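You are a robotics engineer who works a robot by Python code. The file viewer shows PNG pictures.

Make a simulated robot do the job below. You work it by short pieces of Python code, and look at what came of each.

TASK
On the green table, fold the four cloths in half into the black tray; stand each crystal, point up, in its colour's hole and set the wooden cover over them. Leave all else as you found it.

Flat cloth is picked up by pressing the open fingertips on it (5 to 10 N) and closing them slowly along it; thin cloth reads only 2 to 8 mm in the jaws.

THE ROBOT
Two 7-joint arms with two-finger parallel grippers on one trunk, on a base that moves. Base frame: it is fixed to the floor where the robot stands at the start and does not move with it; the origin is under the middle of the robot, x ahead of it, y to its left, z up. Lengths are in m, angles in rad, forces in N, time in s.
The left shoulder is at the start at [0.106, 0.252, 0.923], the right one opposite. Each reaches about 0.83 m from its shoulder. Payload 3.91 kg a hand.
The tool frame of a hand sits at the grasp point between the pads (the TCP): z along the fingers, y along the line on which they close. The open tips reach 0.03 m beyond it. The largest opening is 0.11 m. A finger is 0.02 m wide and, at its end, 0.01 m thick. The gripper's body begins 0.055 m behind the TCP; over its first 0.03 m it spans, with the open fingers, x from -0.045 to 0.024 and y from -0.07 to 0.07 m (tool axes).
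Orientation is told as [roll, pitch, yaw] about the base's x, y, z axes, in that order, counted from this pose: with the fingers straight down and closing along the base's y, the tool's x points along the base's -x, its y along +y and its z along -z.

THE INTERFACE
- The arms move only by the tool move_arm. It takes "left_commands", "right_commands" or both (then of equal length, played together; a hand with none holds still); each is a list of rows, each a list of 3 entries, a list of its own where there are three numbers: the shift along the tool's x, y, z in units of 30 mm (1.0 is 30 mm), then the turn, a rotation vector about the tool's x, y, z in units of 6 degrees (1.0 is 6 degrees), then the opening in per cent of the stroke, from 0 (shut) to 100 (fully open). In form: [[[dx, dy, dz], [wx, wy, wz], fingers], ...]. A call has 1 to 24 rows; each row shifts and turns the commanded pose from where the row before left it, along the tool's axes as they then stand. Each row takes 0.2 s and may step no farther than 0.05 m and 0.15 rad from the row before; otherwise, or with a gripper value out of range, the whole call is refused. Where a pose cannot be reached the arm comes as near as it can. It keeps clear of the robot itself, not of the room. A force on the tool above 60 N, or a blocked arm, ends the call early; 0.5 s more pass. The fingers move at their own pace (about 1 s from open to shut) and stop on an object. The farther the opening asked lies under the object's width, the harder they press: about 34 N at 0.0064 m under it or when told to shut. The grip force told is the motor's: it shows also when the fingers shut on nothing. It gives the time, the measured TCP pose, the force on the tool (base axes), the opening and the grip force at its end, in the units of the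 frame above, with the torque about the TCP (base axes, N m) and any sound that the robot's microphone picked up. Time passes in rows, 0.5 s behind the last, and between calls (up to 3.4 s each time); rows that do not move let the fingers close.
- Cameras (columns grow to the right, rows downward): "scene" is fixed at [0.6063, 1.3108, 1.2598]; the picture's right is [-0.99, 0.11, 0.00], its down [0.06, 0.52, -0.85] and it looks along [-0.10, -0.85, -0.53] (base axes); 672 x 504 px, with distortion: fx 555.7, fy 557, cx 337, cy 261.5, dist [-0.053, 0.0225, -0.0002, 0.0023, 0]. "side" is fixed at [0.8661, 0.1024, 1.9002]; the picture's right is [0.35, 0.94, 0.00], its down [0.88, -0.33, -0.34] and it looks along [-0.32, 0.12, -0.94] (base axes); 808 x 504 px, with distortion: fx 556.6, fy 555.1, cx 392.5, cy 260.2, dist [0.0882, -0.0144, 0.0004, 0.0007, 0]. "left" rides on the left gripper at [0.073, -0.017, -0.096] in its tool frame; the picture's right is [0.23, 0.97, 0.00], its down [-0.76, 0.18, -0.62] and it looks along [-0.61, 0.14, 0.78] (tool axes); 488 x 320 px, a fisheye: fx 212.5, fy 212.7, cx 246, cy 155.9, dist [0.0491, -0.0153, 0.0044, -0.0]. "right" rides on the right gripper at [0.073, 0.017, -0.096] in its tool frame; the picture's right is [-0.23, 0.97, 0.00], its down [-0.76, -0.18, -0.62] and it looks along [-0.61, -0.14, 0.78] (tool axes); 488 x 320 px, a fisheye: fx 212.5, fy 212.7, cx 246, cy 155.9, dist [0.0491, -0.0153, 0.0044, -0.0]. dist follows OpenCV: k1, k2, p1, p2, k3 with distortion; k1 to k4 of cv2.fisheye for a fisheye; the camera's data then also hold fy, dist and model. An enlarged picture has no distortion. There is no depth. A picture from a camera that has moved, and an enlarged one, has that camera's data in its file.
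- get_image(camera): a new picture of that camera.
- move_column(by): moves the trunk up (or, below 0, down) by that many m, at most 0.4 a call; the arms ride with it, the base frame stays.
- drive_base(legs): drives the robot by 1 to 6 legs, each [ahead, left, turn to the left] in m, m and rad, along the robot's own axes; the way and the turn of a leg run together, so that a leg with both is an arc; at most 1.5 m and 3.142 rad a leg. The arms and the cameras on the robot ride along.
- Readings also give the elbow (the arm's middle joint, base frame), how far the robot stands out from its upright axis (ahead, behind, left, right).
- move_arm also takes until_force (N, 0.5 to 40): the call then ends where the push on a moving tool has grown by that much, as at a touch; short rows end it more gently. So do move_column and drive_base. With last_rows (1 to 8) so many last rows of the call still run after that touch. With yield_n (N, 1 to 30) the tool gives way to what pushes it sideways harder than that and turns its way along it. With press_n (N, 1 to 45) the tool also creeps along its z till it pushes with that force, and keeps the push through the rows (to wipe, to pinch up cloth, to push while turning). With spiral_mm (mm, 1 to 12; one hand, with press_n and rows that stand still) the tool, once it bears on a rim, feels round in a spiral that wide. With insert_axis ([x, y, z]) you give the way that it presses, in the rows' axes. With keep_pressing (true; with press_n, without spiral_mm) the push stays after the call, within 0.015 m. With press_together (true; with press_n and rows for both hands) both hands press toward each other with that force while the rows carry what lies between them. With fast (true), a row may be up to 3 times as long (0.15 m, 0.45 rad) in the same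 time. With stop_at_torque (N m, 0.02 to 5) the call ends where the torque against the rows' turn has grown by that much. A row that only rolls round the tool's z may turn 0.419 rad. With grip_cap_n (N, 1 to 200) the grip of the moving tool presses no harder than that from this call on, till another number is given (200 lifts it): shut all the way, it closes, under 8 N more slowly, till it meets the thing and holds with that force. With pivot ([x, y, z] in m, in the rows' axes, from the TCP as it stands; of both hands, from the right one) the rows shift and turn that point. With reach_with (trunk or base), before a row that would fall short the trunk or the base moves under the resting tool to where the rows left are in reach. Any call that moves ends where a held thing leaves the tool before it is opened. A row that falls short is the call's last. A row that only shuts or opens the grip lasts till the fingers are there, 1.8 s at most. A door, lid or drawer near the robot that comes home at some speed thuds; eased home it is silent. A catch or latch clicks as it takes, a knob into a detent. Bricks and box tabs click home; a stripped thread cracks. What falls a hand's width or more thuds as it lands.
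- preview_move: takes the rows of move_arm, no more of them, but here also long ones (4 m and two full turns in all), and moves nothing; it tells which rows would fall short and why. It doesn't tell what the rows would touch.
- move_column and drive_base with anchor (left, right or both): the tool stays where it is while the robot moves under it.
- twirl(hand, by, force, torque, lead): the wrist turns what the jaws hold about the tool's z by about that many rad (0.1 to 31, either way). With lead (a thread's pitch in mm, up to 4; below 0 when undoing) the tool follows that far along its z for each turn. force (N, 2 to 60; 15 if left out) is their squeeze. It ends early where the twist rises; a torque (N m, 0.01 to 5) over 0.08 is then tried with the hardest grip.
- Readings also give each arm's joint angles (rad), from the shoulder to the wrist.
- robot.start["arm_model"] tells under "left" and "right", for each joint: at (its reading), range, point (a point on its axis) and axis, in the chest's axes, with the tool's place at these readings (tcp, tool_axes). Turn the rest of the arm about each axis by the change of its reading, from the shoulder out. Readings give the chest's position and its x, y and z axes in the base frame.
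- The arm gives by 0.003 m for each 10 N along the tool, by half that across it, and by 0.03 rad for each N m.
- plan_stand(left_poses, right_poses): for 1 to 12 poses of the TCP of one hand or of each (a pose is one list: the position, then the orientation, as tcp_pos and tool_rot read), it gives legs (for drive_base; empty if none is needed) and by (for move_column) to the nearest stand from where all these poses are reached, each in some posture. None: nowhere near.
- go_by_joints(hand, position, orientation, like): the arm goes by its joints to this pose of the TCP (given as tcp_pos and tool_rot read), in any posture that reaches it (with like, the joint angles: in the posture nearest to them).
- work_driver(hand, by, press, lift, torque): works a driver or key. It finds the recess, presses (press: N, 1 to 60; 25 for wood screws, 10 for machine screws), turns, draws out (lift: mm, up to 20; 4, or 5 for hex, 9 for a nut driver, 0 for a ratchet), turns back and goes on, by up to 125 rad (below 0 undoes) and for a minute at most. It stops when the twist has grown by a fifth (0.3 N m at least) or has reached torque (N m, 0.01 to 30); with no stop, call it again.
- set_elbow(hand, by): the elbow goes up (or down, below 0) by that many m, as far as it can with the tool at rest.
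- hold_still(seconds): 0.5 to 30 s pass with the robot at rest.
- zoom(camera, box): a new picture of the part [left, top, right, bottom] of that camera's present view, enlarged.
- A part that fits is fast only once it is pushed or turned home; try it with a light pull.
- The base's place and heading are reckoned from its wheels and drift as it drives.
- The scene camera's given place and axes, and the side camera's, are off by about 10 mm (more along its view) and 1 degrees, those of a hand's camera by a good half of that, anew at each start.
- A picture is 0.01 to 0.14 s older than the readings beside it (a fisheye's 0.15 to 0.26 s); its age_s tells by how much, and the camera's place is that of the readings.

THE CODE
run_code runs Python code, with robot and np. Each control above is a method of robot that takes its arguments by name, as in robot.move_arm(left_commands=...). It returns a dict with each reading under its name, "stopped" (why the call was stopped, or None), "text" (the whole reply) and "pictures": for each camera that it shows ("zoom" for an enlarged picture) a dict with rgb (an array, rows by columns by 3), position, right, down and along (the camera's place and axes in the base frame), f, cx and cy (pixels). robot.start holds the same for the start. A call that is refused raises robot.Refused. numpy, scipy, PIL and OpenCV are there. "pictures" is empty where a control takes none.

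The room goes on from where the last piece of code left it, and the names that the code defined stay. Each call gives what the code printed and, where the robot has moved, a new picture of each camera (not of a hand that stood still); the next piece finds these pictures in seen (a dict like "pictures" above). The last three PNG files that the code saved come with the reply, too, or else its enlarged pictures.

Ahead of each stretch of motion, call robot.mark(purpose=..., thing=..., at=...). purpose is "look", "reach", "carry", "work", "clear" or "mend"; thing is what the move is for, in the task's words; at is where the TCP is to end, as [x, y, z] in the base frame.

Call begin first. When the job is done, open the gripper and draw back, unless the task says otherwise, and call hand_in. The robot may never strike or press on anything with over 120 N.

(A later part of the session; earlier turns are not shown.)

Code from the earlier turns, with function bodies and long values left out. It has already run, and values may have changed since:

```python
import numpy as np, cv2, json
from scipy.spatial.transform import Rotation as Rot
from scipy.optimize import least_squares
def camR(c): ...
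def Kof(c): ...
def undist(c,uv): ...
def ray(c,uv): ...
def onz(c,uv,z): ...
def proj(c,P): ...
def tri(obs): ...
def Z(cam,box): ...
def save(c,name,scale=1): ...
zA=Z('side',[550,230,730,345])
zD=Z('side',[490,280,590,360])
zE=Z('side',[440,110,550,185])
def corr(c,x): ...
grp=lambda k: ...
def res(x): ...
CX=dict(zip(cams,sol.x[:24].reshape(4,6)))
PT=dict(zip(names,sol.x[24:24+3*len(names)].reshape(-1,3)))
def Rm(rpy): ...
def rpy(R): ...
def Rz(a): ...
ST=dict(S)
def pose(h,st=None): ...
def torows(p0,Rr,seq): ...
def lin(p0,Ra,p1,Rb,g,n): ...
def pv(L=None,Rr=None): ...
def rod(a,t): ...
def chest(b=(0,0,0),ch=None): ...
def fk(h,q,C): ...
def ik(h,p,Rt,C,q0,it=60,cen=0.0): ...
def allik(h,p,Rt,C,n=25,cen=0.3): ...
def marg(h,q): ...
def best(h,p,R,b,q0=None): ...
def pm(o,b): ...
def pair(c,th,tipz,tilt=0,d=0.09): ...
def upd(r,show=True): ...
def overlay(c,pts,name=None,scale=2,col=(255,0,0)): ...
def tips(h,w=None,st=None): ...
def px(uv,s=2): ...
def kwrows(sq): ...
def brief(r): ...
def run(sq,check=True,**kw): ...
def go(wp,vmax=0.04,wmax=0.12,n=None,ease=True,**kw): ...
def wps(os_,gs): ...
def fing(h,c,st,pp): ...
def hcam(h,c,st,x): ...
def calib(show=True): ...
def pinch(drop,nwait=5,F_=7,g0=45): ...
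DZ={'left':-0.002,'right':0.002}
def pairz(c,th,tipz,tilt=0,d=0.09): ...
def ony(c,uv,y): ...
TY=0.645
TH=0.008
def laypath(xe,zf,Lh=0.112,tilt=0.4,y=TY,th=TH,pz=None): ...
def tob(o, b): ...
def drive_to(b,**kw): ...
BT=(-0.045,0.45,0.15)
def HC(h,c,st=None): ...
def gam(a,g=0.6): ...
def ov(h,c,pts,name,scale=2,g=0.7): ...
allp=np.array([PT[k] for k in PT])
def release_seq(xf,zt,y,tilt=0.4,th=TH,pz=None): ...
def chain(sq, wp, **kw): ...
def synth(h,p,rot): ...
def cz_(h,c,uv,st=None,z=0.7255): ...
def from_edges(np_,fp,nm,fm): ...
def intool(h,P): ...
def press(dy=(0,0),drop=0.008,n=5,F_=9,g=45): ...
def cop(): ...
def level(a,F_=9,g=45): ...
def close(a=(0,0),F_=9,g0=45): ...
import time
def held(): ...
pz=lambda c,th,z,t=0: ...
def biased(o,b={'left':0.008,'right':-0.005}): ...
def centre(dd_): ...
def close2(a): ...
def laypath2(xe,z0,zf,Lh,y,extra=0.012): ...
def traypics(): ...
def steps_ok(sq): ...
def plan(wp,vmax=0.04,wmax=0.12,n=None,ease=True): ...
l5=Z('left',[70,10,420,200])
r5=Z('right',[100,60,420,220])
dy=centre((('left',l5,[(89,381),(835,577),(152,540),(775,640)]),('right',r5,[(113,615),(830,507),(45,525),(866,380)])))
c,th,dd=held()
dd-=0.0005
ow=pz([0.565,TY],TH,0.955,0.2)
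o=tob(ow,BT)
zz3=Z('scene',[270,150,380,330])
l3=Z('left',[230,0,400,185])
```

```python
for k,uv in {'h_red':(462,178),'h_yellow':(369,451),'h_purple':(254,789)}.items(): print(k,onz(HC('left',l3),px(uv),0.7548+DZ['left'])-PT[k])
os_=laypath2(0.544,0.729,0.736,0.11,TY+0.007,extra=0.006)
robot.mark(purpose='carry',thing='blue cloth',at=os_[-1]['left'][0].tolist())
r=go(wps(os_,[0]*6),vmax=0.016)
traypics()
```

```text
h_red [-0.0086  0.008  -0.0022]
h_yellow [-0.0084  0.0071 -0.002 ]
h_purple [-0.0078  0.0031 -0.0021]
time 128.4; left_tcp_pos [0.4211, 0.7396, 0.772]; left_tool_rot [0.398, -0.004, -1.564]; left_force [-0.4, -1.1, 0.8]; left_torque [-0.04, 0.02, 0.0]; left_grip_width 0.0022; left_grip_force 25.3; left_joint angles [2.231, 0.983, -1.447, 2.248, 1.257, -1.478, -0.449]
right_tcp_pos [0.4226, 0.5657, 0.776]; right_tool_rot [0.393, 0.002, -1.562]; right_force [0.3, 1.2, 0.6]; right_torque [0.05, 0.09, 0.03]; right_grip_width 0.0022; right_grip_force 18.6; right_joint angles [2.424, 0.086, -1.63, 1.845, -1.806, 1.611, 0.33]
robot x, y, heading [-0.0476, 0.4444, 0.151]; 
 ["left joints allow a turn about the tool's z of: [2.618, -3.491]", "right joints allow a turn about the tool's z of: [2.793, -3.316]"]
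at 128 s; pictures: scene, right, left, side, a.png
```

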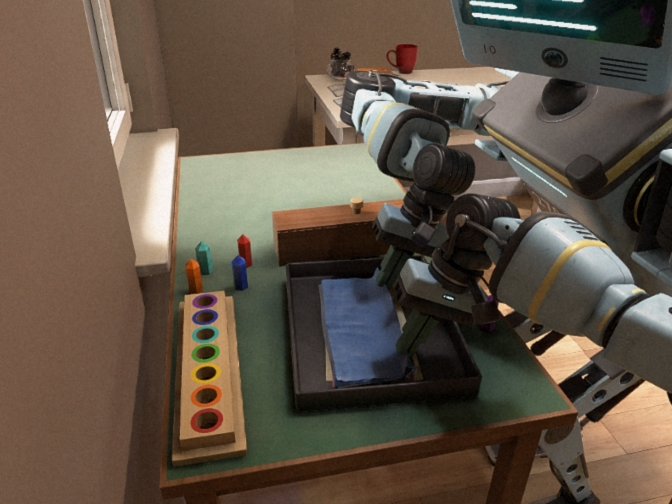

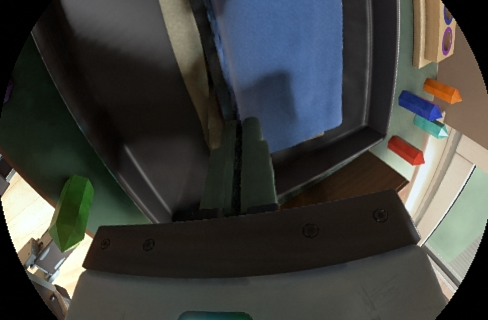

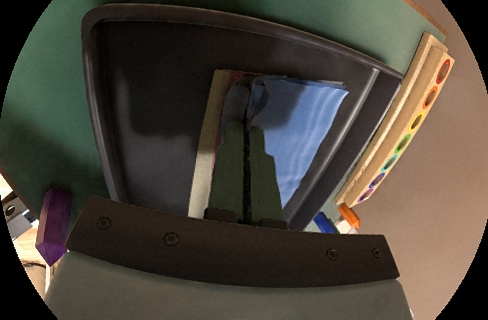

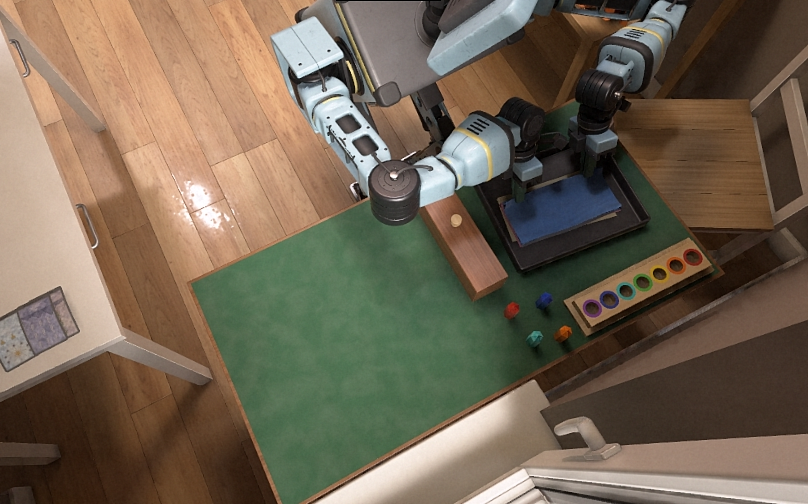

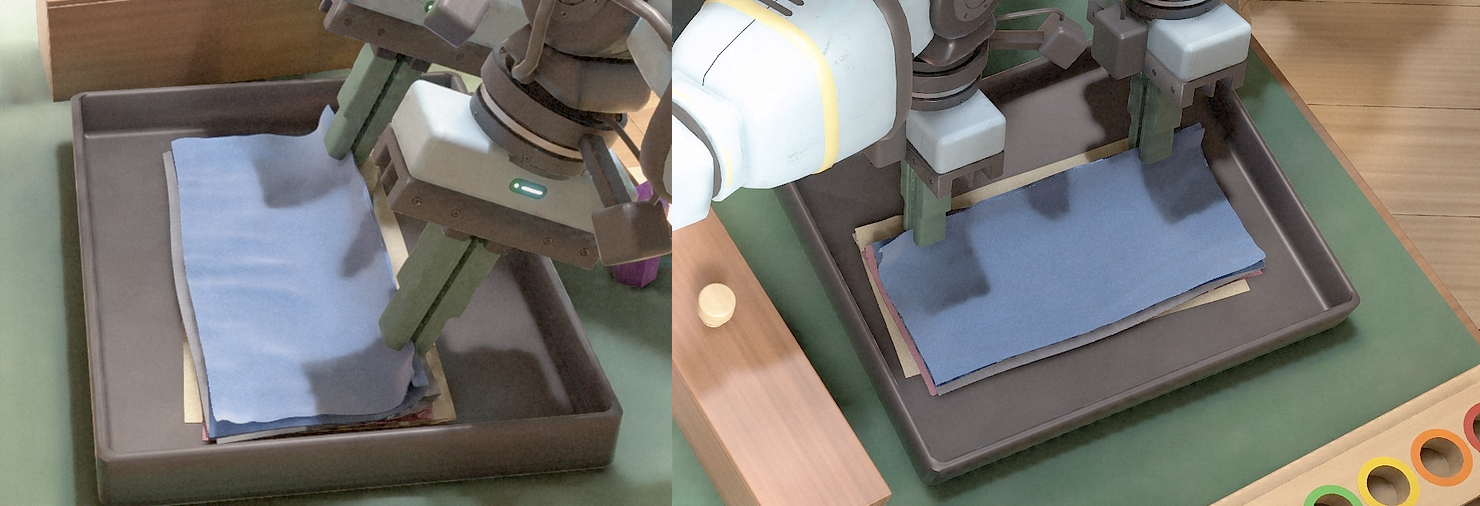

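```python
V={'red':(zD,[(239,140),(272,157),(275,194),(244,214),(211,196),(209,159)]),'blue':(zD,[(443,79),(479,93),(485,130),(456,154),(420,139),(413,101)]),
'teal':(zD,[(366,323),(406,325),(426,360),(405,393),(366,391),(346,356)]),'orange':(zD,[(558,287),(595,300),(603,337),(573,362),(537,350),(528,312)]),
'yellow':(zE,[(153,298),(189,307),(198,341),(169,364),(134,355),(125,321)]),'green':(zE,[(375,208),(411,204),(435,230),(422,260),(386,264),(362,238)]),'purple':(zE,[(651,86),(682,102),(681,135),(649,150),(616,133),(618,100)])}
HEX={}
for k,(c_,vs) in V.items():
    cc=corr(c_,CX['side']);zs=np.arange(0.76,0.786,0.0005)
    zb_=min(zs,key=lambda z:np.linalg.norm(np.mean([onz(cc,v,z) for v in vs],0)[:2]-PT['c_'+k][:2]))
    P=np.array([onz(cc,v,zb_) for v in vs]);d=P[:,:2]-P[:,:2].mean(0);a=np.angle(np.mean(np.exp(6j*np.arctan2(d[:,1],d[:,0]))))/6
    HEX[k]=a+np.pi/6;print(k,'shoulder z',round(zb_,4),'R',np.linalg.norm(d,axis=1).mean().round(4),'flat normal',np.degrees(HEX[k]).round(1))
ca=corr(zA,CX['side']);print('hole dia',np.linalg.norm(onz(ca,(394,230),.7548)-onz(ca,(450,231),.7548)),'ring',np.linalg.norm(onz(ca,(381,230),.7548)-onz(ca,(463,231),.7548)))
def vp(P,z,yaw,h='left'): return {h:(np.array([P[0],P[1],z]),Rm([0,0,yaw]))}
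def mm(keys,b): return [round(min(pm(vp(PT[k],z,-1.4),b) for z in (0.785,0.86)),2) for k in keys]
print('now',mm(['c_purple','c_green','c_yellow'],tuple(ST['robot x, y, heading'])))
kM=['h_purple','c_green','h_green','c_yellow','h_yellow']
for b in [(x,y,t) for x in(0.0,0.02) for y in(0.54,0.58) for t in(-0.2,-0.1,0)]: print(b,mm(kM,b))
kF=['c_red','c_blue','c_teal','c_orange','h_red','h_blue','knob']
for b in ((0.1,0.42,0.05),(0.09,0.38,0),(0.07,0.4,-0.1)): print(b,mm(kF,b))
```

```text
red shoulder z 0.774 R 0.0123 flat normal 9.2
blue shoulder z 0.772 R 0.0129 flat normal 14.4
teal shoulder z 0.771 R 0.0129 flat normal 34.4
orange shoulder z 0.773 R 0.0127 flat normal 16.8
yellow shoulder z 0.773 R 0.0131 flat normal 20.5
green shoulder z 0.7735 R 0.0128 flat normal 45.1
purple shoulder z 0.7745 R 0.013 flat normal 4.1
hole dia 0.027035404413003918 ring 0.03961842036324962
now [0.1, 0.24, 0.35]
(0.0, 0.54, -0.2) [0.23, 0.02, 0.22, 0.3, 0.21]
(0.0, 0.54, -0.1) [0.22, 0.1, 0.23, 0.36, 0.22]
(0.0, 0.54, 0) [np.float64(-0.03), 0.19, 0.22, 0.36, 0.23]
(0.0, 0.58, -0.2) [0.23, 0.13, 0.23, 0.36, 0.22]
(0.0, 0.58, -0.1) [np.float64(-0.02), 0.22, 0.23, 0.35, 0.23]
(0.0, 0.58, 0) [np.float64(-0.04), 0.3, 0.22, 0.25, 0.23]
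(0.02, 0.54, -0.2) [0.24, np.float64(-0.01), 0.22, 0.26, 0.21]
(0.02, 0.54, -0.1) [0.23, 0.06, 0.23, 0.35, 0.23]
(0.02, 0.54, 0) [np.float64(-0.01), 0.14, 0.24, 0.33, 0.23]
(0.02, 0.58, -0.2) [0.24, 0.1, 0.23, 0.37, 0.22]
(0.02, 0.58, -0.1) [0.22, 0.18, 0.24, 0.32, 0.24]
(0.02, 0.58, 0) [np.float64(-0.02), 0.26, 0.24, 0.22, 0.24]
(0.1, 0.42, 0.05) [0.29, 0.28, 0.25, 0.25, 0.19, 0.25, 0.35]
(0.09, 0.38, 0) [0.28, 0.27, 0.26, 0.25, 0.17, 0.24, 0.34]
(0.07, 0.4, -0.1) [0.28, 0.26, 0.25, 0.25, 0.15, 0.22, 0.33]
at 128 s; pictures: none, as the robot has not moved
```

```python
DR=np.array([-0.009,0.005,0])
def body(p,b=None):
    b=b or ST['robot x, y, heading'];return Rz(b[2])@np.array(p,float)+[b[0],b[1],0]
y=TY+0.007
a=[pz([0.434,y],TH,0.747,.4),pz([0.432,y],TH,0.749,.4),pz([0.427,y],TH,0.751,.39),pz([0.419,y],TH,0.755,.37),pz([0.411,y],TH,0.764,.33),pz([0.407,y],TH,0.785,.27)]
sq={h:[(o[h][0],o[h][1],g) for o,g in zip(a,(16,22,26,28,30,33))] for h in('left','right')}
yawP=HEX['purple']-np.pi/2;hp=np.r_[(PT['c_purple']+DR)[:2],0.835]
park=body([0.38,-0.34,0.93]);hd=ST['robot x, y, heading'][2]
m=pz([0.40,y],TH,0.82,0.15)
wp={'left':[(m['left'][0],m['left'][1],38),(np.array([0.37,0.715,0.86]),Rm([0.08,0,yawP]),40),(np.array([0.32,0.68,0.855]),Rm([0.02,0,yawP]),40),(hp,Rm([0,0,yawP]),40)],
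    'right':[(m['right'][0]+[0,-0.01,0.01],m['right'][1],38),(np.array([0.405,0.47,0.915]),Rm([0.05,0,-1.5]),40),(np.array([0.395,0.31,0.93]),Rm([0,0,-1.4]),40),(park,Rm([0,0,hd-1.4]),40)]}
sq=chain(sq,wp,vmax=0.04);print(len(sq['left']),park)
print(robot.preview_move(**kwrows(sq))['text'])
# the stand for green and yellow, tried from here
BM=(0.012,0.575,-0.12)
for seqk in (['c_purple','h_purple','c_green','h_green'],['c_green','c_yellow','h_yellow']):
    L=[]
    for k in seqk:
        for z in (0.86,0.785,0.86):
            o=vp(PT[k]+DR,z,-1.45);o=o if k=='c_purple' else tob(o,BM);L.append((*o['left'],40))
    print(seqk,robot.preview_move(left_commands=torows(*pose('left'),L),right_commands=torows(*pose('right'),[(park,Rm([0,0,hd-1.4]),40)]*len(L)))['text'][:400])
```

```text
19 [0.3792 0.1654 0.93  ]
every row is in reach
['c_purple', 'h_purple', 'c_green', 'h_green'] left hand would fall short: row 7, 8, 9 (row 7: the arm would meet the robot's body; short by 0.04 m and 0.0 rad; another posture of the arm reaches the last pose; with reach_with the robot looks for a place from which the rows are in reach)
['c_green', 'c_yellow', 'h_yellow'] left hand would fall short: row 1, 2, 3, 4, 5, 6 (row 1: the arm would meet the robot's body; short by 0.052 m and 0.105 rad; another posture of the arm reaches the last pose; with reach_with the robot looks for a place from which the rows are in reach)
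at 128 s; pictures: scene, side
```

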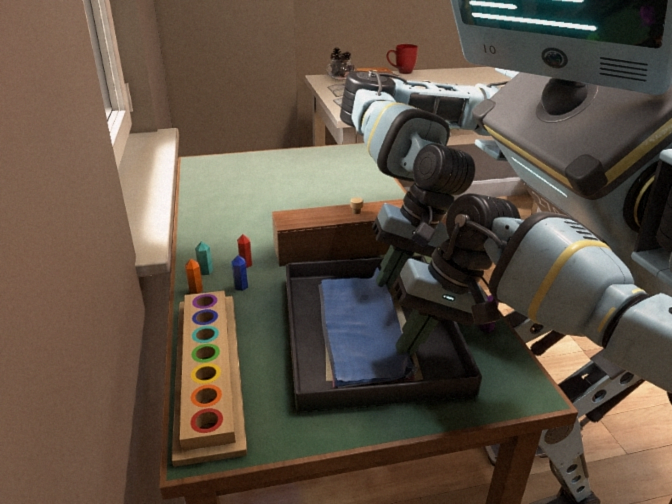

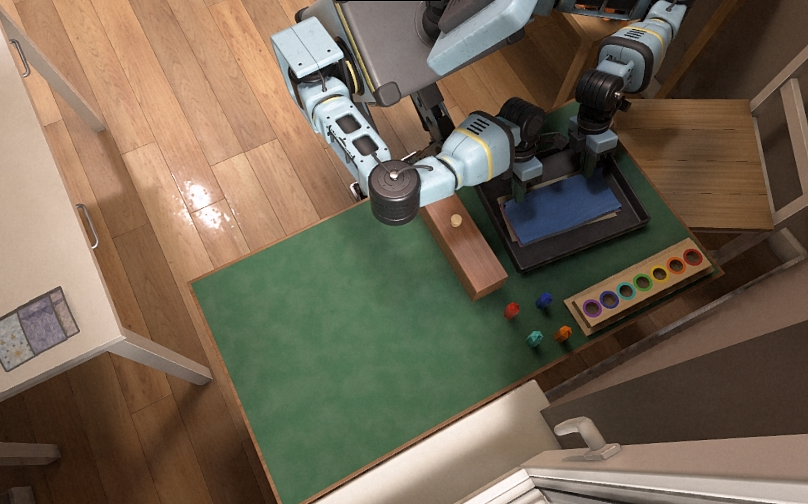

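```python
def ok_seq(L):
    t=robot.preview_move(left_commands=torows(*pose('left'),L),right_commands=torows(*pose('right'),[(park,Rm([0,0,hd-1.4]),40)]*len(L)))['text']
    return t.startswith('every row')
def okb(k,b,yaw):
    L=[(np.array([0.42,0.7,0.87]),Rm([0,0,-1.45]),40)]
    for z in (0.85,0.78): L.append((*tob(vp(PT[k]+DR,z,yaw),b)['left'],40))
    return ok_seq(L)
t0=time.time()
for b in [(-0.02,0.55,-0.2),(-0.03,0.56,-0.3),(-0.02,0.5,-0.1),(-0.03,0.5,-0.15),(-0.04,0.52,-0.25),(-0.05,0.5,0),(-0.05,0.45,0.15),(-0.02,0.45,-0.1),(0.0,0.48,-0.15)]:
    print(b,[(k,okb(k,b,yw)) for k,yw in(('c_green',-1.83),('c_yellow',-1.21),('h_green',-1.47),('h_yellow',-1.47),('h_purple',-1.47))],mm(['c_green','c_yellow','h_yellow'],b))
print(time.time()-t0)
```

```text
(-0.02, 0.55, -0.2) [('c_green', False), ('c_yellow', False), ('h_green', True), ('h_yellow', True), ('h_purple', True)] [0.08, 0.35, 0.21]
(-0.03, 0.56, -0.3) [('c_green', False), ('c_yellow', False), ('h_green', True), ('h_yellow', True), ('h_purple', True)] [0.04, 0.32, 0.2]
(-0.02, 0.5, -0.1) [('c_green', False), ('c_yellow', False), ('h_green', True), ('h_yellow', True), ('h_purple', True)] [0.05, 0.3, 0.21]
(-0.03, 0.5, -0.15) [('c_green', True), ('c_yellow', False), ('h_green', True), ('h_yellow', True), ('h_purple', True)] [0.03, 0.27, 0.21]
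(-0.04, 0.52, -0.25) [('c_green', False), ('c_yellow', True), ('h_green', True), ('h_yellow', True), ('h_purple', True)] [0.01, 0.26, 0.2]
(-0.05, 0.5, 0) [('c_green', True), ('c_yellow', True), ('h_green', False), ('h_yellow', False), ('h_purple', False)] [0.22, 0.35, np.float64(-0.03)]
(-0.05, 0.45, 0.15) [('c_green', True), ('c_yellow', True), ('h_green', False), ('h_yellow', False), ('h_purple', False)] [0.26, 0.35, np.float64(-0.07)]
(-0.02, 0.45, -0.1) [('c_green', False), ('c_yellow', False), ('h_green', True), ('h_yellow', True), ('h_purple', True)] [np.float64(-0.03), 0.16, 0.21]
(0.0, 0.48, -0.15) [('c_green', False), ('c_yellow', False), ('h_green', True), ('h_yellow', True), ('h_purple', True)] [np.float64(-0.04), 0.15, 0.21]
6.477070569992065
at 128 s; pictures: scene, side
```

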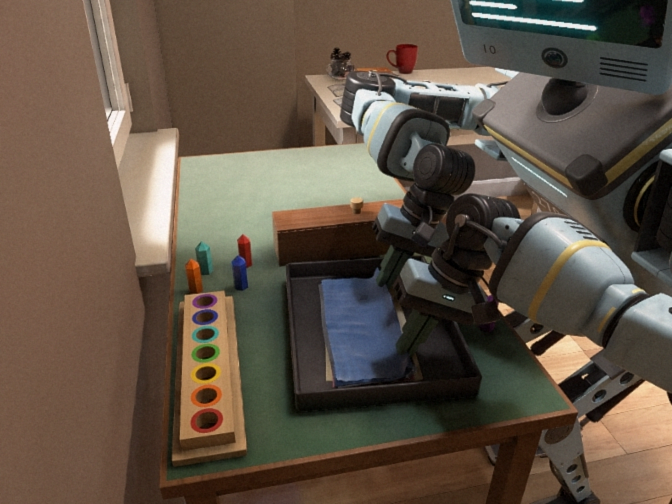

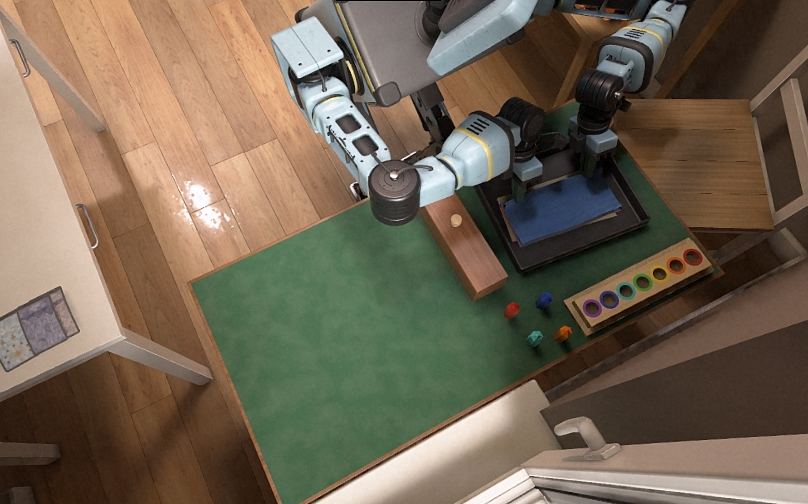

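```python
def shd(b): return body([0.108,0.252,0],b)[:2]
for b in [(x,y,t) for x in(-0.055,-0.04) for y in(0.5,0.53,0.56) for t in(-0.12,-0.2,-0.28)]:
    print(b,[okb(k,b,yw) for k,yw in(('c_green',-1.83),('c_yellow',-1.21))],mm(['c_green'],b),[round(float(np.linalg.norm((PT[k]+DR)[:2]-shd(b))),3) for k in('h_purple','h_green','h_yellow')])
```

```text
(-0.055, 0.5, -0.12) [True, True] [0.12] [0.656, 0.628, 0.624]
(-0.055, 0.5, -0.2) [True, True] [0.04] [0.635, 0.609, 0.606]
(-0.055, 0.5, -0.28) [False, True] [np.float64(-0.01)] [0.615, 0.591, 0.589]
(-0.055, 0.53, -0.12) [True, True] [0.19] [0.663, 0.629, 0.623]
(-0.055, 0.53, -0.2) [True, True] [0.11] [0.642, 0.61, 0.605]
(-0.055, 0.53, -0.28) [True, True] [0.04] [0.622, 0.592, 0.588]
(-0.055, 0.56, -0.12) [True, True] [0.26] [0.671, 0.633, 0.625]
(-0.055, 0.56, -0.2) [True, True] [0.19] [0.65, 0.613, 0.605]
(-0.055, 0.56, -0.28) [True, True] [0.11] [0.63, 0.594, 0.588]
(-0.04, 0.5, -0.12) [True, True] [0.08] [0.641, 0.613, 0.609]
(-0.04, 0.5, -0.2) [False, True] [0.01] [0.62, 0.594, 0.591]
(-0.04, 0.5, -0.28) [False, False] [np.float64(-0.03)] [0.601, 0.576, 0.574]
(-0.04, 0.53, -0.12) [True, True] [0.15] [0.648, 0.614, 0.608]
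(-0.04, 0.53, -0.2) [True, True] [0.08] [0.628, 0.595, 0.59]
(-0.04, 0.53, -0.28) [False, True] [0.0] [0.607, 0.577, 0.573]
(-0.04, 0.56, -0.12) [True, True] [0.23] [0.657, 0.618, 0.61]
(-0.04, 0.56, -0.2) [True, True] [0.15] [0.636, 0.598, 0.59]
(-0.04, 0.56, -0.28) [True, True] [0.08] [0.615, 0.579, 0.573]
at 128 s; pictures: scene, side
```

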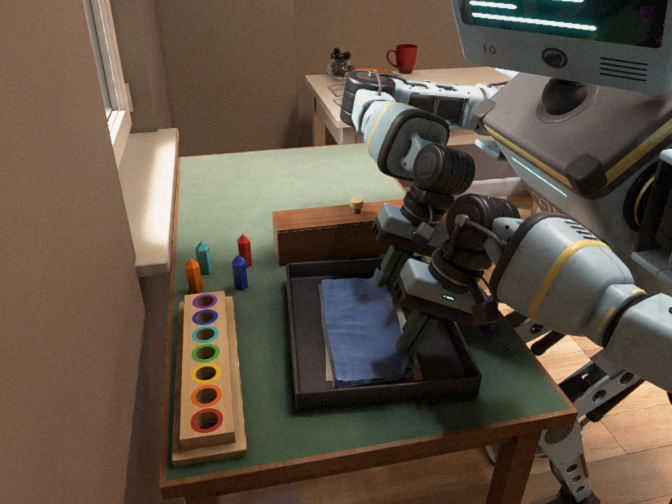

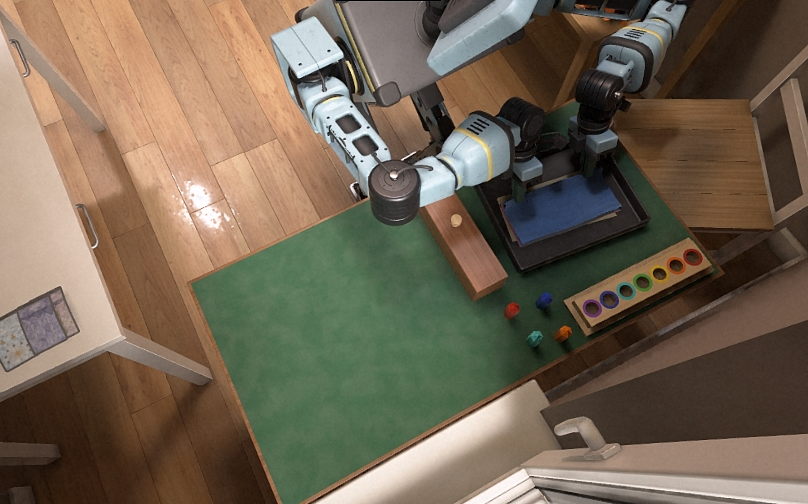

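```python
robot.mark(purpose='clear',thing='blue cloth',at=sq['left'][7][0].tolist())
r=run({h:s[:8] for h,s in sq.items()}) if False else None
robot.mark(purpose='reach',thing='purple crystal',at=hp.tolist())
s1={h:s[:6] for h,s in sq.items()}
robot.mark(purpose='clear',thing='blue cloth',at=s1['left'][-1][0].tolist());r=run(s1)
robot.mark(purpose='reach',thing='purple crystal',at=hp.tolist());r=go(wp,vmax=0.04)
SHOW=('left',)
traypics()
lp=Z('left',[195,35,305,145]);STp=dict(ST);ov('left',lp,[PT['c_purple']+DR],'l.png');print(lp['f'])
```

```text
time 130.0; left_tcp_pos [0.3978, 0.7391, 0.812]; left_tool_rot [0.274, 0.007, -1.564]; left_force [-0.4, 0.6, 0.7]; left_torque [-0.05, -0.03, 0.01]; left_grip_width 0.036; left_grip_force 0.1; left_joint angles [2.314, 0.965, -1.379, 2.229, 1.484, -1.621, -0.463]
right_tcp_pos [0.4, 0.5639, 0.8168]; right_tool_rot [0.274, 0.002, -1.567]; right_force [0.6, -0.2, 0.5]; right_torque [0.02, 0.1, -0.01]; right_grip_width 0.036; right_grip_force 0.0; right_joint angles [2.456, 0.091, -1.517, 1.829, -1.634, 1.676, 0.307]
robot x, y, heading [-0.0476, 0.4444, 0.151]; 
 ["left joints allow a turn about the tool's z of: [2.443, -3.491]", "right joints allow a turn about the tool's z of: [2.618, -3.316]"]
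time 133.1; left_tcp_pos [0.2869, 0.6633, 0.8345]; left_tool_rot [-0.002, -0.004, -1.496]; left_force [-0.1, 0.3, 1.1]; left_torque [-0.04, -0.01, 0.01]; left_grip_width 0.045; left_grip_force 0.0; left_joint angles [2.428, 0.789, -1.339, 2.391, 1.904, -1.716, -0.007]
right_tcp_pos [0.3795, 0.1657, 0.9305]; right_tool_rot [0.002, -0.002, -1.246]; right_force [0.3, 0.2, 0.8]; right_torque [-0.02, 0.04, 0.01]; right_grip_width 0.045; right_grip_force 0.0; right_joint angles [2.665, 1.279, -1.309, 2.182, -1.075, 2.009, -0.712]
robot x, y, heading [-0.0476, 0.4444, 0.151]; 
 ["left joints allow a turn about the tool's z of: [2.967, -3.142]", "right joints allow a turn about the tool's z of: [3.665, -2.269]"]
822.6
at 133 s; pictures: scene, right, left, side, a.png, l.png
```

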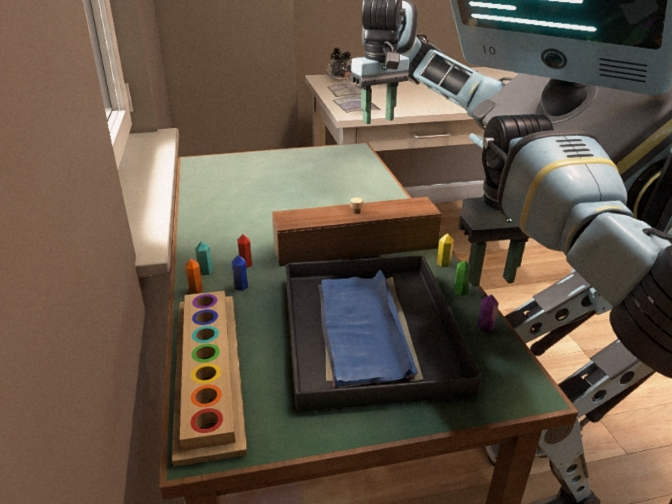

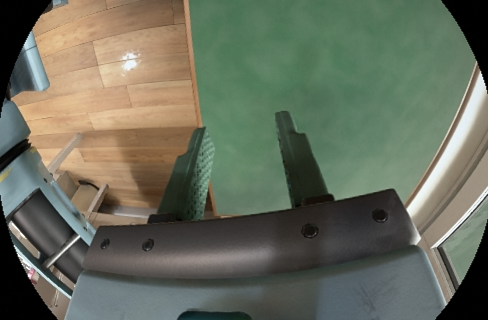

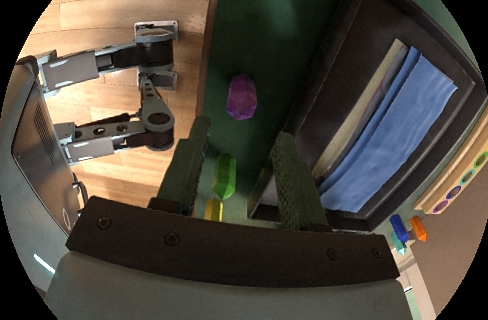

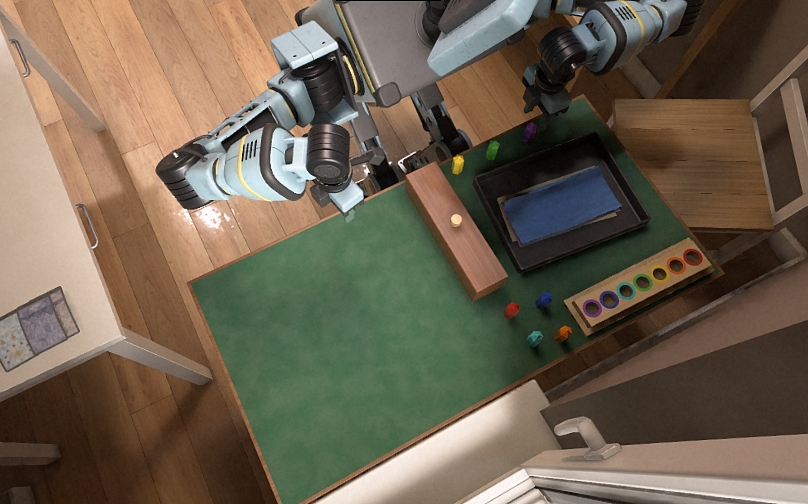

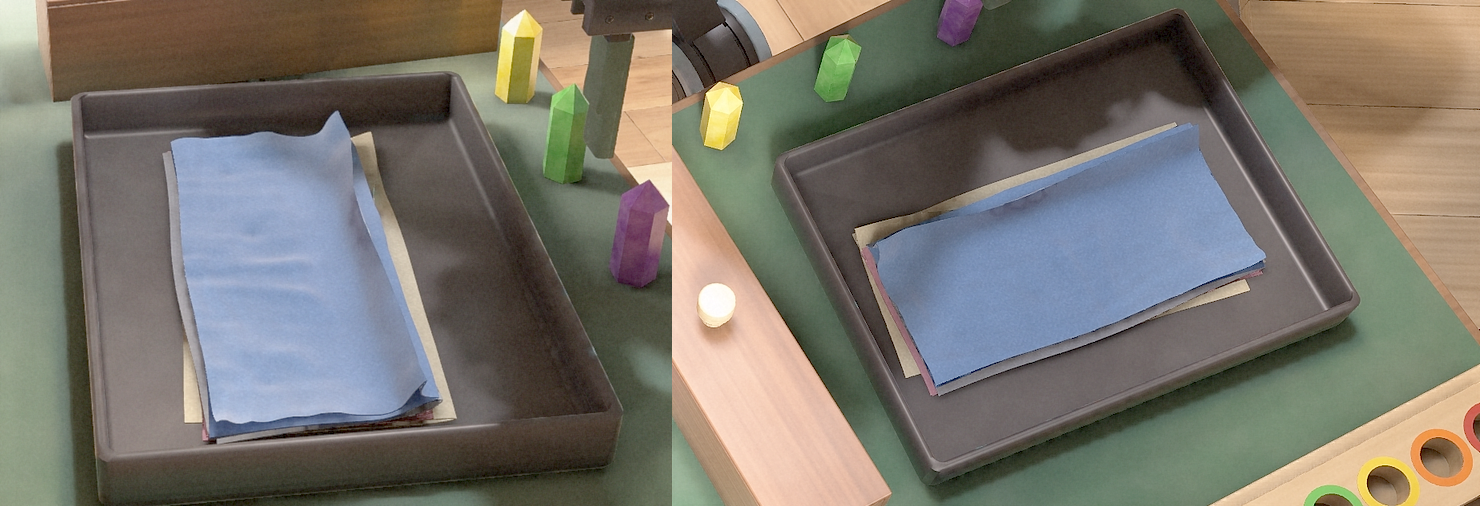

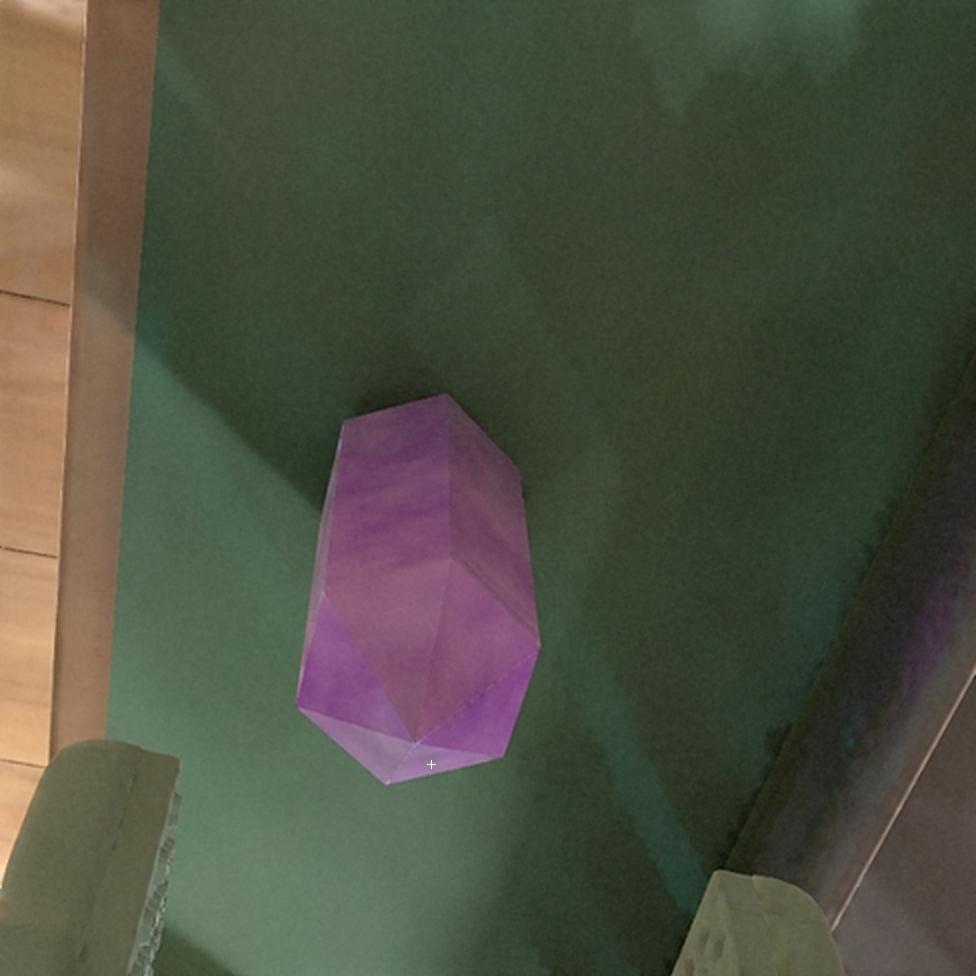

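```python
def hexpts(P,yaw,R,hp_,H,A=np.eye(3)):
    a=yaw+np.pi/6+np.arange(6)*np.pi/3;ring=np.c_[R*np.cos(a),R*np.sin(a),np.zeros(6)]
    return np.vstack([ring,ring+[0,0,hp_],[[0,0,H]]])@A.T+P
ZT=0.72+DZ['left']
cp_=HC('left',lp,STp)
obs={'tip':(417,742),'sh':[(451,556),(540,647),(503,756),(387,784),(298,708),(325,593)],'bot':[(445,394),(519,470),(343,421)]}
def f(x,free):
    uv=proj(cp_,hexpts([x[0],x[1],ZT+x[6]],x[2],x[3],x[4],x[5]));r=list(uv[12]-px(obs['tip']))
    for k,sl in(('sh',slice(6,12)),('bot',slice(0,6))):
        for o in obs[k]:
            d=uv[sl]-px(o);r+=list(d[np.argmin(np.linalg.norm(d,axis=1))])
    return np.r_[r,x[6]/1e-5]
s=least_squares(f,[0.285,0.666,HEX['purple'],0.0127,0.053,0.066,0],args=(0,),x_scale=[1e-3,1e-3,.02,1e-3,1e-3,1e-3,1e-3]);print(s.x,np.degrees(s.x[2]),np.round(s.fun,1))
CR,CHP,CH=s.x[3:6]
from scipy.ndimage import map_coordinates,gaussian_filter
from scipy.spatial import ConvexHull
def lab(c):
    L=cv2.cvtColor(gam(c['rgb'],0.6),cv2.COLOR_RGB2LAB).astype(float);L[...,0]*=0.35;return gaussian_filter(L,(1,1,0))
def edge_find(L,uv,nrm,rad,w=3):
    t=np.arange(-rad-w,rad+w+0.01,0.5);S_=uv[:,None,:]+t[None,:,None]*nrm[:,None,:]
    V_=np.stack([map_coordinates(L[...,i],[S_[...,1],S_[...,0]],order=1,mode='nearest') for i in range(3)],-1)
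    k=int(w*2)//2;g=np.linalg.norm(V_[:,2*k:]-V_[:,:-2*k],axis=-1);tt=t[k:-k];g=g*np.exp(-0.5*(tt/(rad*1.2))**2)
    i=g.argmax(1).clip(1,g.shape[1]-2);n=np.arange(len(i));a,b,c_=g[n,i-1],g[n,i],g[n,i+1];off=(0.5*(a-c_)/np.minimum(a-2*b+c_,-1e-6)).clip(-1,1)
    ok=(uv.min(1)>3)&(uv[:,0]<L.shape[1]-4)&(uv[:,1]<L.shape[0]-4)&(b>2.5)
    return uv+nrm*(tt[i]+off*0.5)[:,None],ok
def fit_edges(c,model,x0,sig,rads=(30,16,8,4,3)):
    # model(x, idx) -> 3D points on the outline and a second point along it
    L=lab(c);x=np.array(x0,float);sig=np.array(sig)
    for rad in rads:
        fn=model(x);P,Q=fn(x);uv=proj(c,P);tg_=proj(c,Q)-uv;tg_/=np.linalg.norm(tg_,axis=1)[:,None];nrm=np.c_[tg_[:,1],-tg_[:,0]]
        E,ok=edge_find(L,uv,nrm,rad)
        s=least_squares(lambda z:np.r_[np.sum((proj(c,fn(x0+z*sig)[0])-E)*nrm,1)[ok]/max(0.7,rad/6),z*0.7],(x-x0)/sig,loss='cauchy');x=x0+s.x*sig
    res_=np.sum((proj(c,fn(x)[0])-E)*nrm,1)[ok]
    return x,float(np.mean(abs(res_)<1)),E[ok],proj(c,fn(x)[0])
def crystal_model(c,keep=None,geo=None):
    geo=geo or (lambda x:hexpts(x[:3],x[3],CR,CHP,CH))
    def model(x):
        v=ConvexHull(proj(c,geo(x))).vertices;I=[(i,j,t) for i,j in zip(v,np.roll(v,-1)) for t in np.linspace(.12,.88,10)]
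        i,j,t=(np.array(a) for a in zip(*I));t=t[:,None]
        if keep is not None:
            G_=geo(x);m=keep(G_[i]*(1-t)+G_[j]*t);i,j,t=i[m],j[m],t[m]
        def fn(x):
            G_=geo(x);return G_[i]*(1-t)+G_[j]*t,G_[i]*(0.99-t)+G_[j]*(t+0.01)
        return fn
    return model
def draw(c,sets,scale=2):
    a=cv2.resize(gam(c['rgb'],0.6),None,fx=scale,fy=scale,interpolation=cv2.INTER_CUBIC).copy()
    for uv,col in sets:
        for u in uv: cv2.circle(a,tuple(int(round((v+0.5)*scale-0.5)) for v in u),1,col,-1)
    return a
x,q,E,M=fit_edges(cp_,crystal_model(cp_),np.r_[(PT['c_purple']+DR)[:2],ZT,HEX['purple']],[0.005,0.005,0.0002,0.1]);print(x,q)
save(draw(cp_,[(M,(255,255,255))],1.5),'l.png')
```

```text
[0.2845 0.6633 0.0528 0.0133 0.0505 0.0644 0.    ] 3.0232582503300374 [-2.1 -0.1 -1.9  1.7 -0.7 -0.6  0.5 -0.3  0.2 -0.3 -0.7 -0.5 -1.7 -0.2  2.6 -0.1  2.8 -0.5  2.5  0.8  0. ]
[0.284  0.6641 0.72   0.0405] 0.6625
at 133 s; pictures: l.png
```

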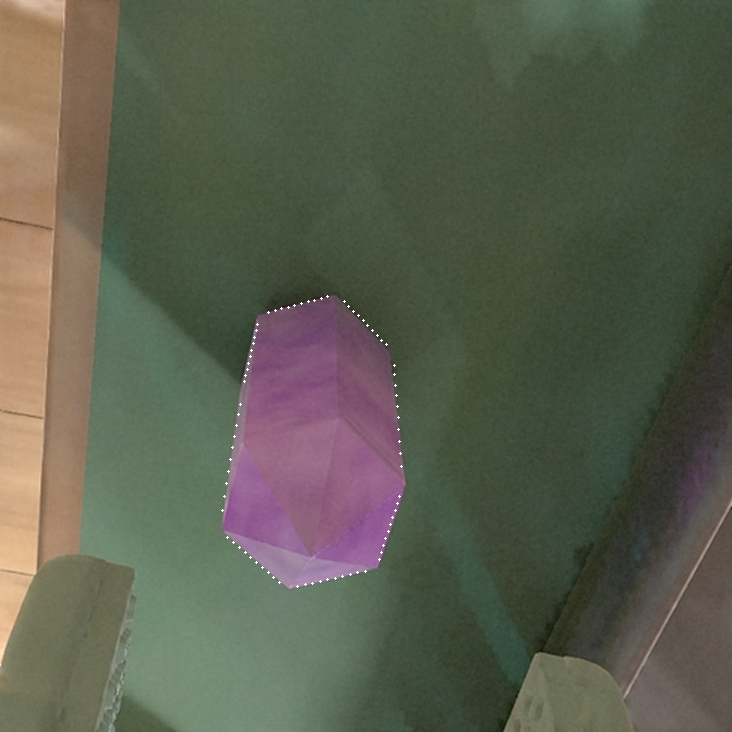

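```python
ZG=0.7795;ROLL=-0.005
def LR(yaw): return Rm([ROLL,0,yaw])
def grasp(P,yaw,name):
    g=np.r_[P[:2],ZG];R=LR(yaw)
    robot.mark(purpose='reach',thing=name+' crystal',at=g.tolist())
    sq=plan({'left':[(g+[0,0,0.035],R,38),(g,R,34)]},vmax=0.022)
    sq['left']+=[(g,R,34),(g,R,0)]
    return run(sq,grip_cap_n=20)
r=grasp([0.2845,0.6636],0.05-np.pi/2,'purple')
lg=Z('left',[200,60,300,160]);STg=dict(ST);cg=HC('left',lg)
save(draw(cg,[(proj(cg,hexpts([0.2845,0.6636,ZT],0.05,CR,CHP,CH)),(255,255,255))]),'l.png');print(lg['f'])
zs=Z('scene',[450,265,530,340]);save(gam(zs['rgb']),'s.png')
```

```text
time 135.4; left_tcp_pos [0.2846, 0.6636, 0.7796]; left_tool_rot [-0.003, -0.002, -1.518]; left_force [-0.5, 0.2, 0.8]; left_torque [-0.02, -0.09, 0.01]; left_grip_width 0.0217; left_grip_force 19.3; left_joint angles [2.328, 0.806, -1.438, 2.449, 1.735, -1.649, -0.019]
robot x, y, heading [-0.0476, 0.4444, 0.151]; 
 ["left joints allow a turn about the tool's z of: [2.967, -2.967]"]
958.2
at 135 s; pictures: scene, left, side, l.png, s.png
```

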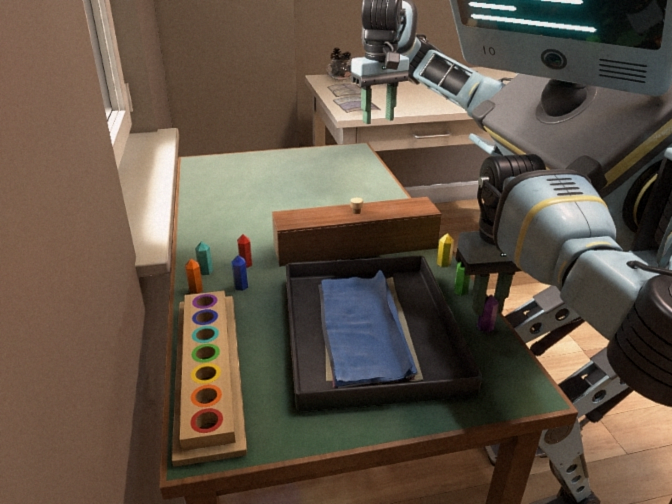

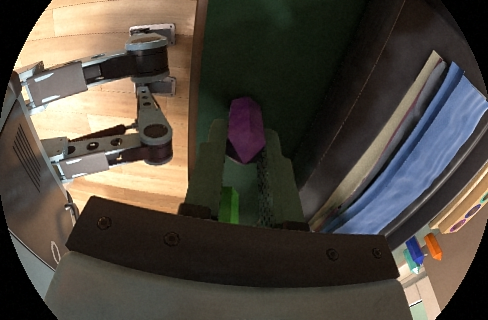

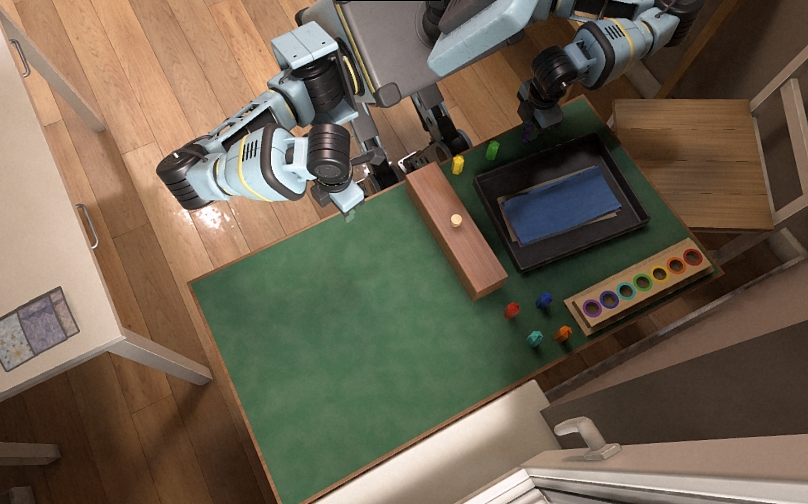

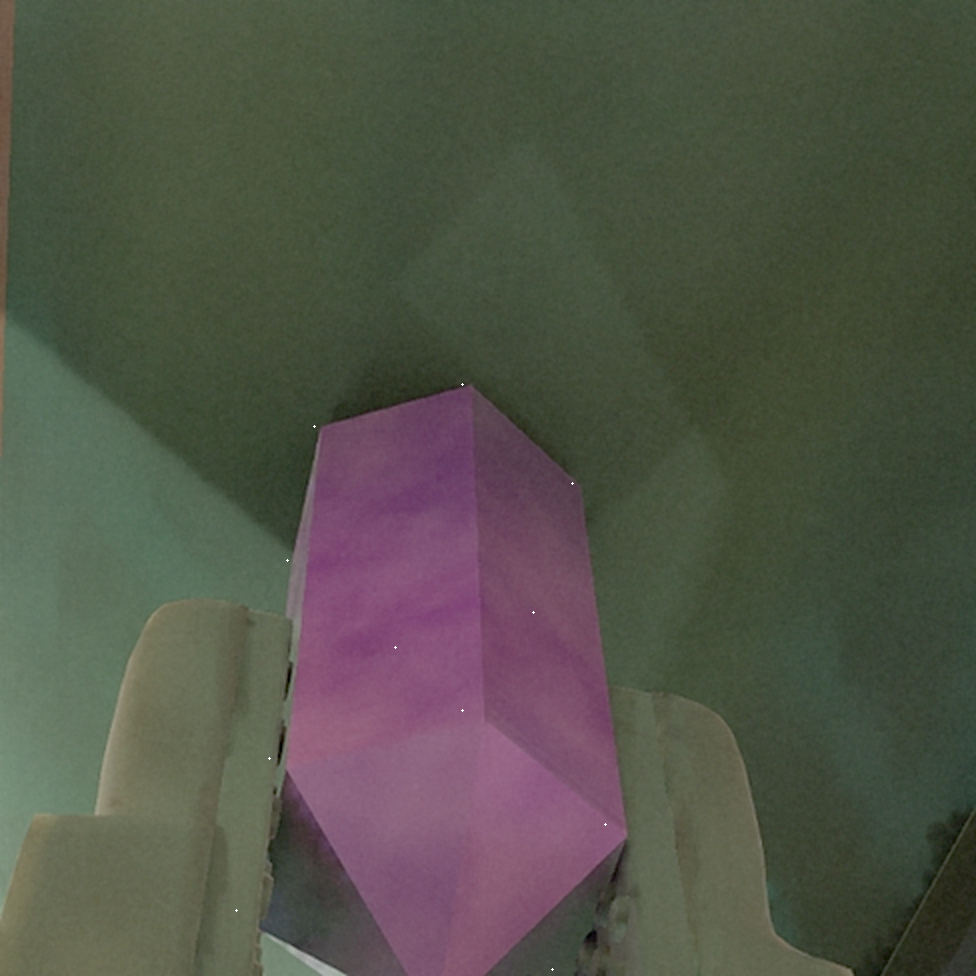

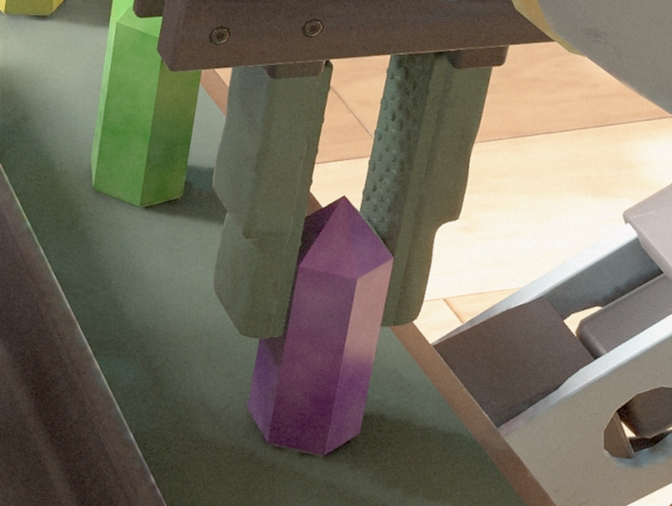

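```python
def tiltA(x): return Rot.from_rotvec([x[0],x[1],0]).as_matrix()
obs={'sh':[(288,767),(484,720),(627,832)],'bot':[(320,427),(471,385),(581,488)]}
def f(x):
    uv=proj(cg,hexpts([x[0],x[1],ZT],x[2],x[3],x[4],0.065,tiltA(x[5:7])));r=[]
    for k,sl in(('sh',slice(6,12)),('bot',slice(0,6))):
        for o in obs[k]:
            d=uv[sl]-px(o);r+=list(d[np.argmin(np.linalg.norm(d,axis=1))])
    return np.r_[r,x[5:7]/0.02]
s=least_squares(f,[0.285,0.6636,0.05,0.013,0.051,0,0],x_scale=[1e-3,1e-3,.02,1e-3,1e-3,.01,.01]);print(s.x,np.round(s.fun,1))
INH=intool('left',np.r_[s.x[:2],ZT]);print('bottom in tool',INH)
BF=(0.085,0.42,0.0);YP=np.radians(-84.4)
ow={'left':(np.r_[(PT['h_purple']+DR)[:2],0.85],LR(YP))};o=tob(ow,BF)['left'];p0,Rp=pose('left')
robot.mark(purpose='carry',thing='purple crystal',at=ow['left'][0].tolist())
r=go({'left':[(p0+[0,0,0.03],Rp,0),(p0+[0.025,0.005,0.072],Rp,0),(o[0],o[1],0)]},vmax=0.035)
r=drive_to(BF)
def ring_model(keys,R_=0.0198,arc=None):
    def model(x):
        a=np.linspace(0,2*np.pi,48,endpoint=False);C=[];A=[]
        for k in keys:
            aa=a if (arc is None or k!=keys[0]) else a[arc(a)]
            C+=[PT[k]-PT[keys[0]]]*len(aa);A+=list(aa)
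        C=np.array(C)*[1,1,0];A=np.array(A)
        def fn(x):
            Q=Rot.from_rotvec(x[3:6]).as_matrix();g=lambda A:(C+x[6]*np.c_[np.cos(A),np.sin(A),0*A])@Q.T+x[:3]
            return g(A),g(A+0.02)
        return fn
    return model
lh=Z('left',[190,0,310,130]);ch=HC('left',lh);STh=dict(ST)
ZH=0.7548+DZ['left']
x,q,E,M=fit_edges(ch,ring_model(['h_purple','h_blue','h_teal']),np.r_[(PT['h_purple']+DR)[:2],ZH,0,0,0,0.0198],[.006,.006,.003,.015,.015,.03,.0003]);print(x,q)
save(draw(ch,[(M,(255,255,255))]),'l.png')
```

```text
[0.2851 0.6634 0.0401 0.0135 0.0504 0.0061 0.0167] [-0.2  0.   0.4 -0.6 -0.4  0.6 -0.   0.4  0.1  0.4  0.  -0.8  0.3  0.8]
bottom in tool [-0.0001  0.0007  0.0616]
time 138.1; left_tcp_pos [0.5569, 0.7104, 0.8505]; left_tool_rot [-0.005, 0.007, -1.33]; left_force [0.0, 0.2, 0.4]; left_torque [-0.04, 0.01, 0.01]; left_grip_width 0.0217; left_grip_force 19.3; left_joint angles [2.421, 0.447, -1.456, 1.262, 1.649, -1.792, -0.651]
robot x, y, heading [-0.0476, 0.4444, 0.151]; 
 ["left joints allow a turn about the tool's z of: [2.269, -3.665]"]
time 139.7; left_tcp_pos [0.7224, 0.59, 0.85]; left_tool_rot [-0.007, 0.007, -1.482]; left_force [0.3, 0.1, 0.3]; left_torque [-0.03, 0.05, -0.01]; left_grip_width 0.0217; left_grip_force 19.0; left_joint angles [2.421, 0.447, -1.456, 1.264, 1.649, -1.792, -0.649]
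robot x, y, heading [0.086, 0.4195, 0.002]; 
 []
[ 0.7265  0.5956  0.7551 -0.0129  0.0073 -0.0014  0.0196] 1.0
at 140 s; pictures: scene, right, left, side, l.png
```

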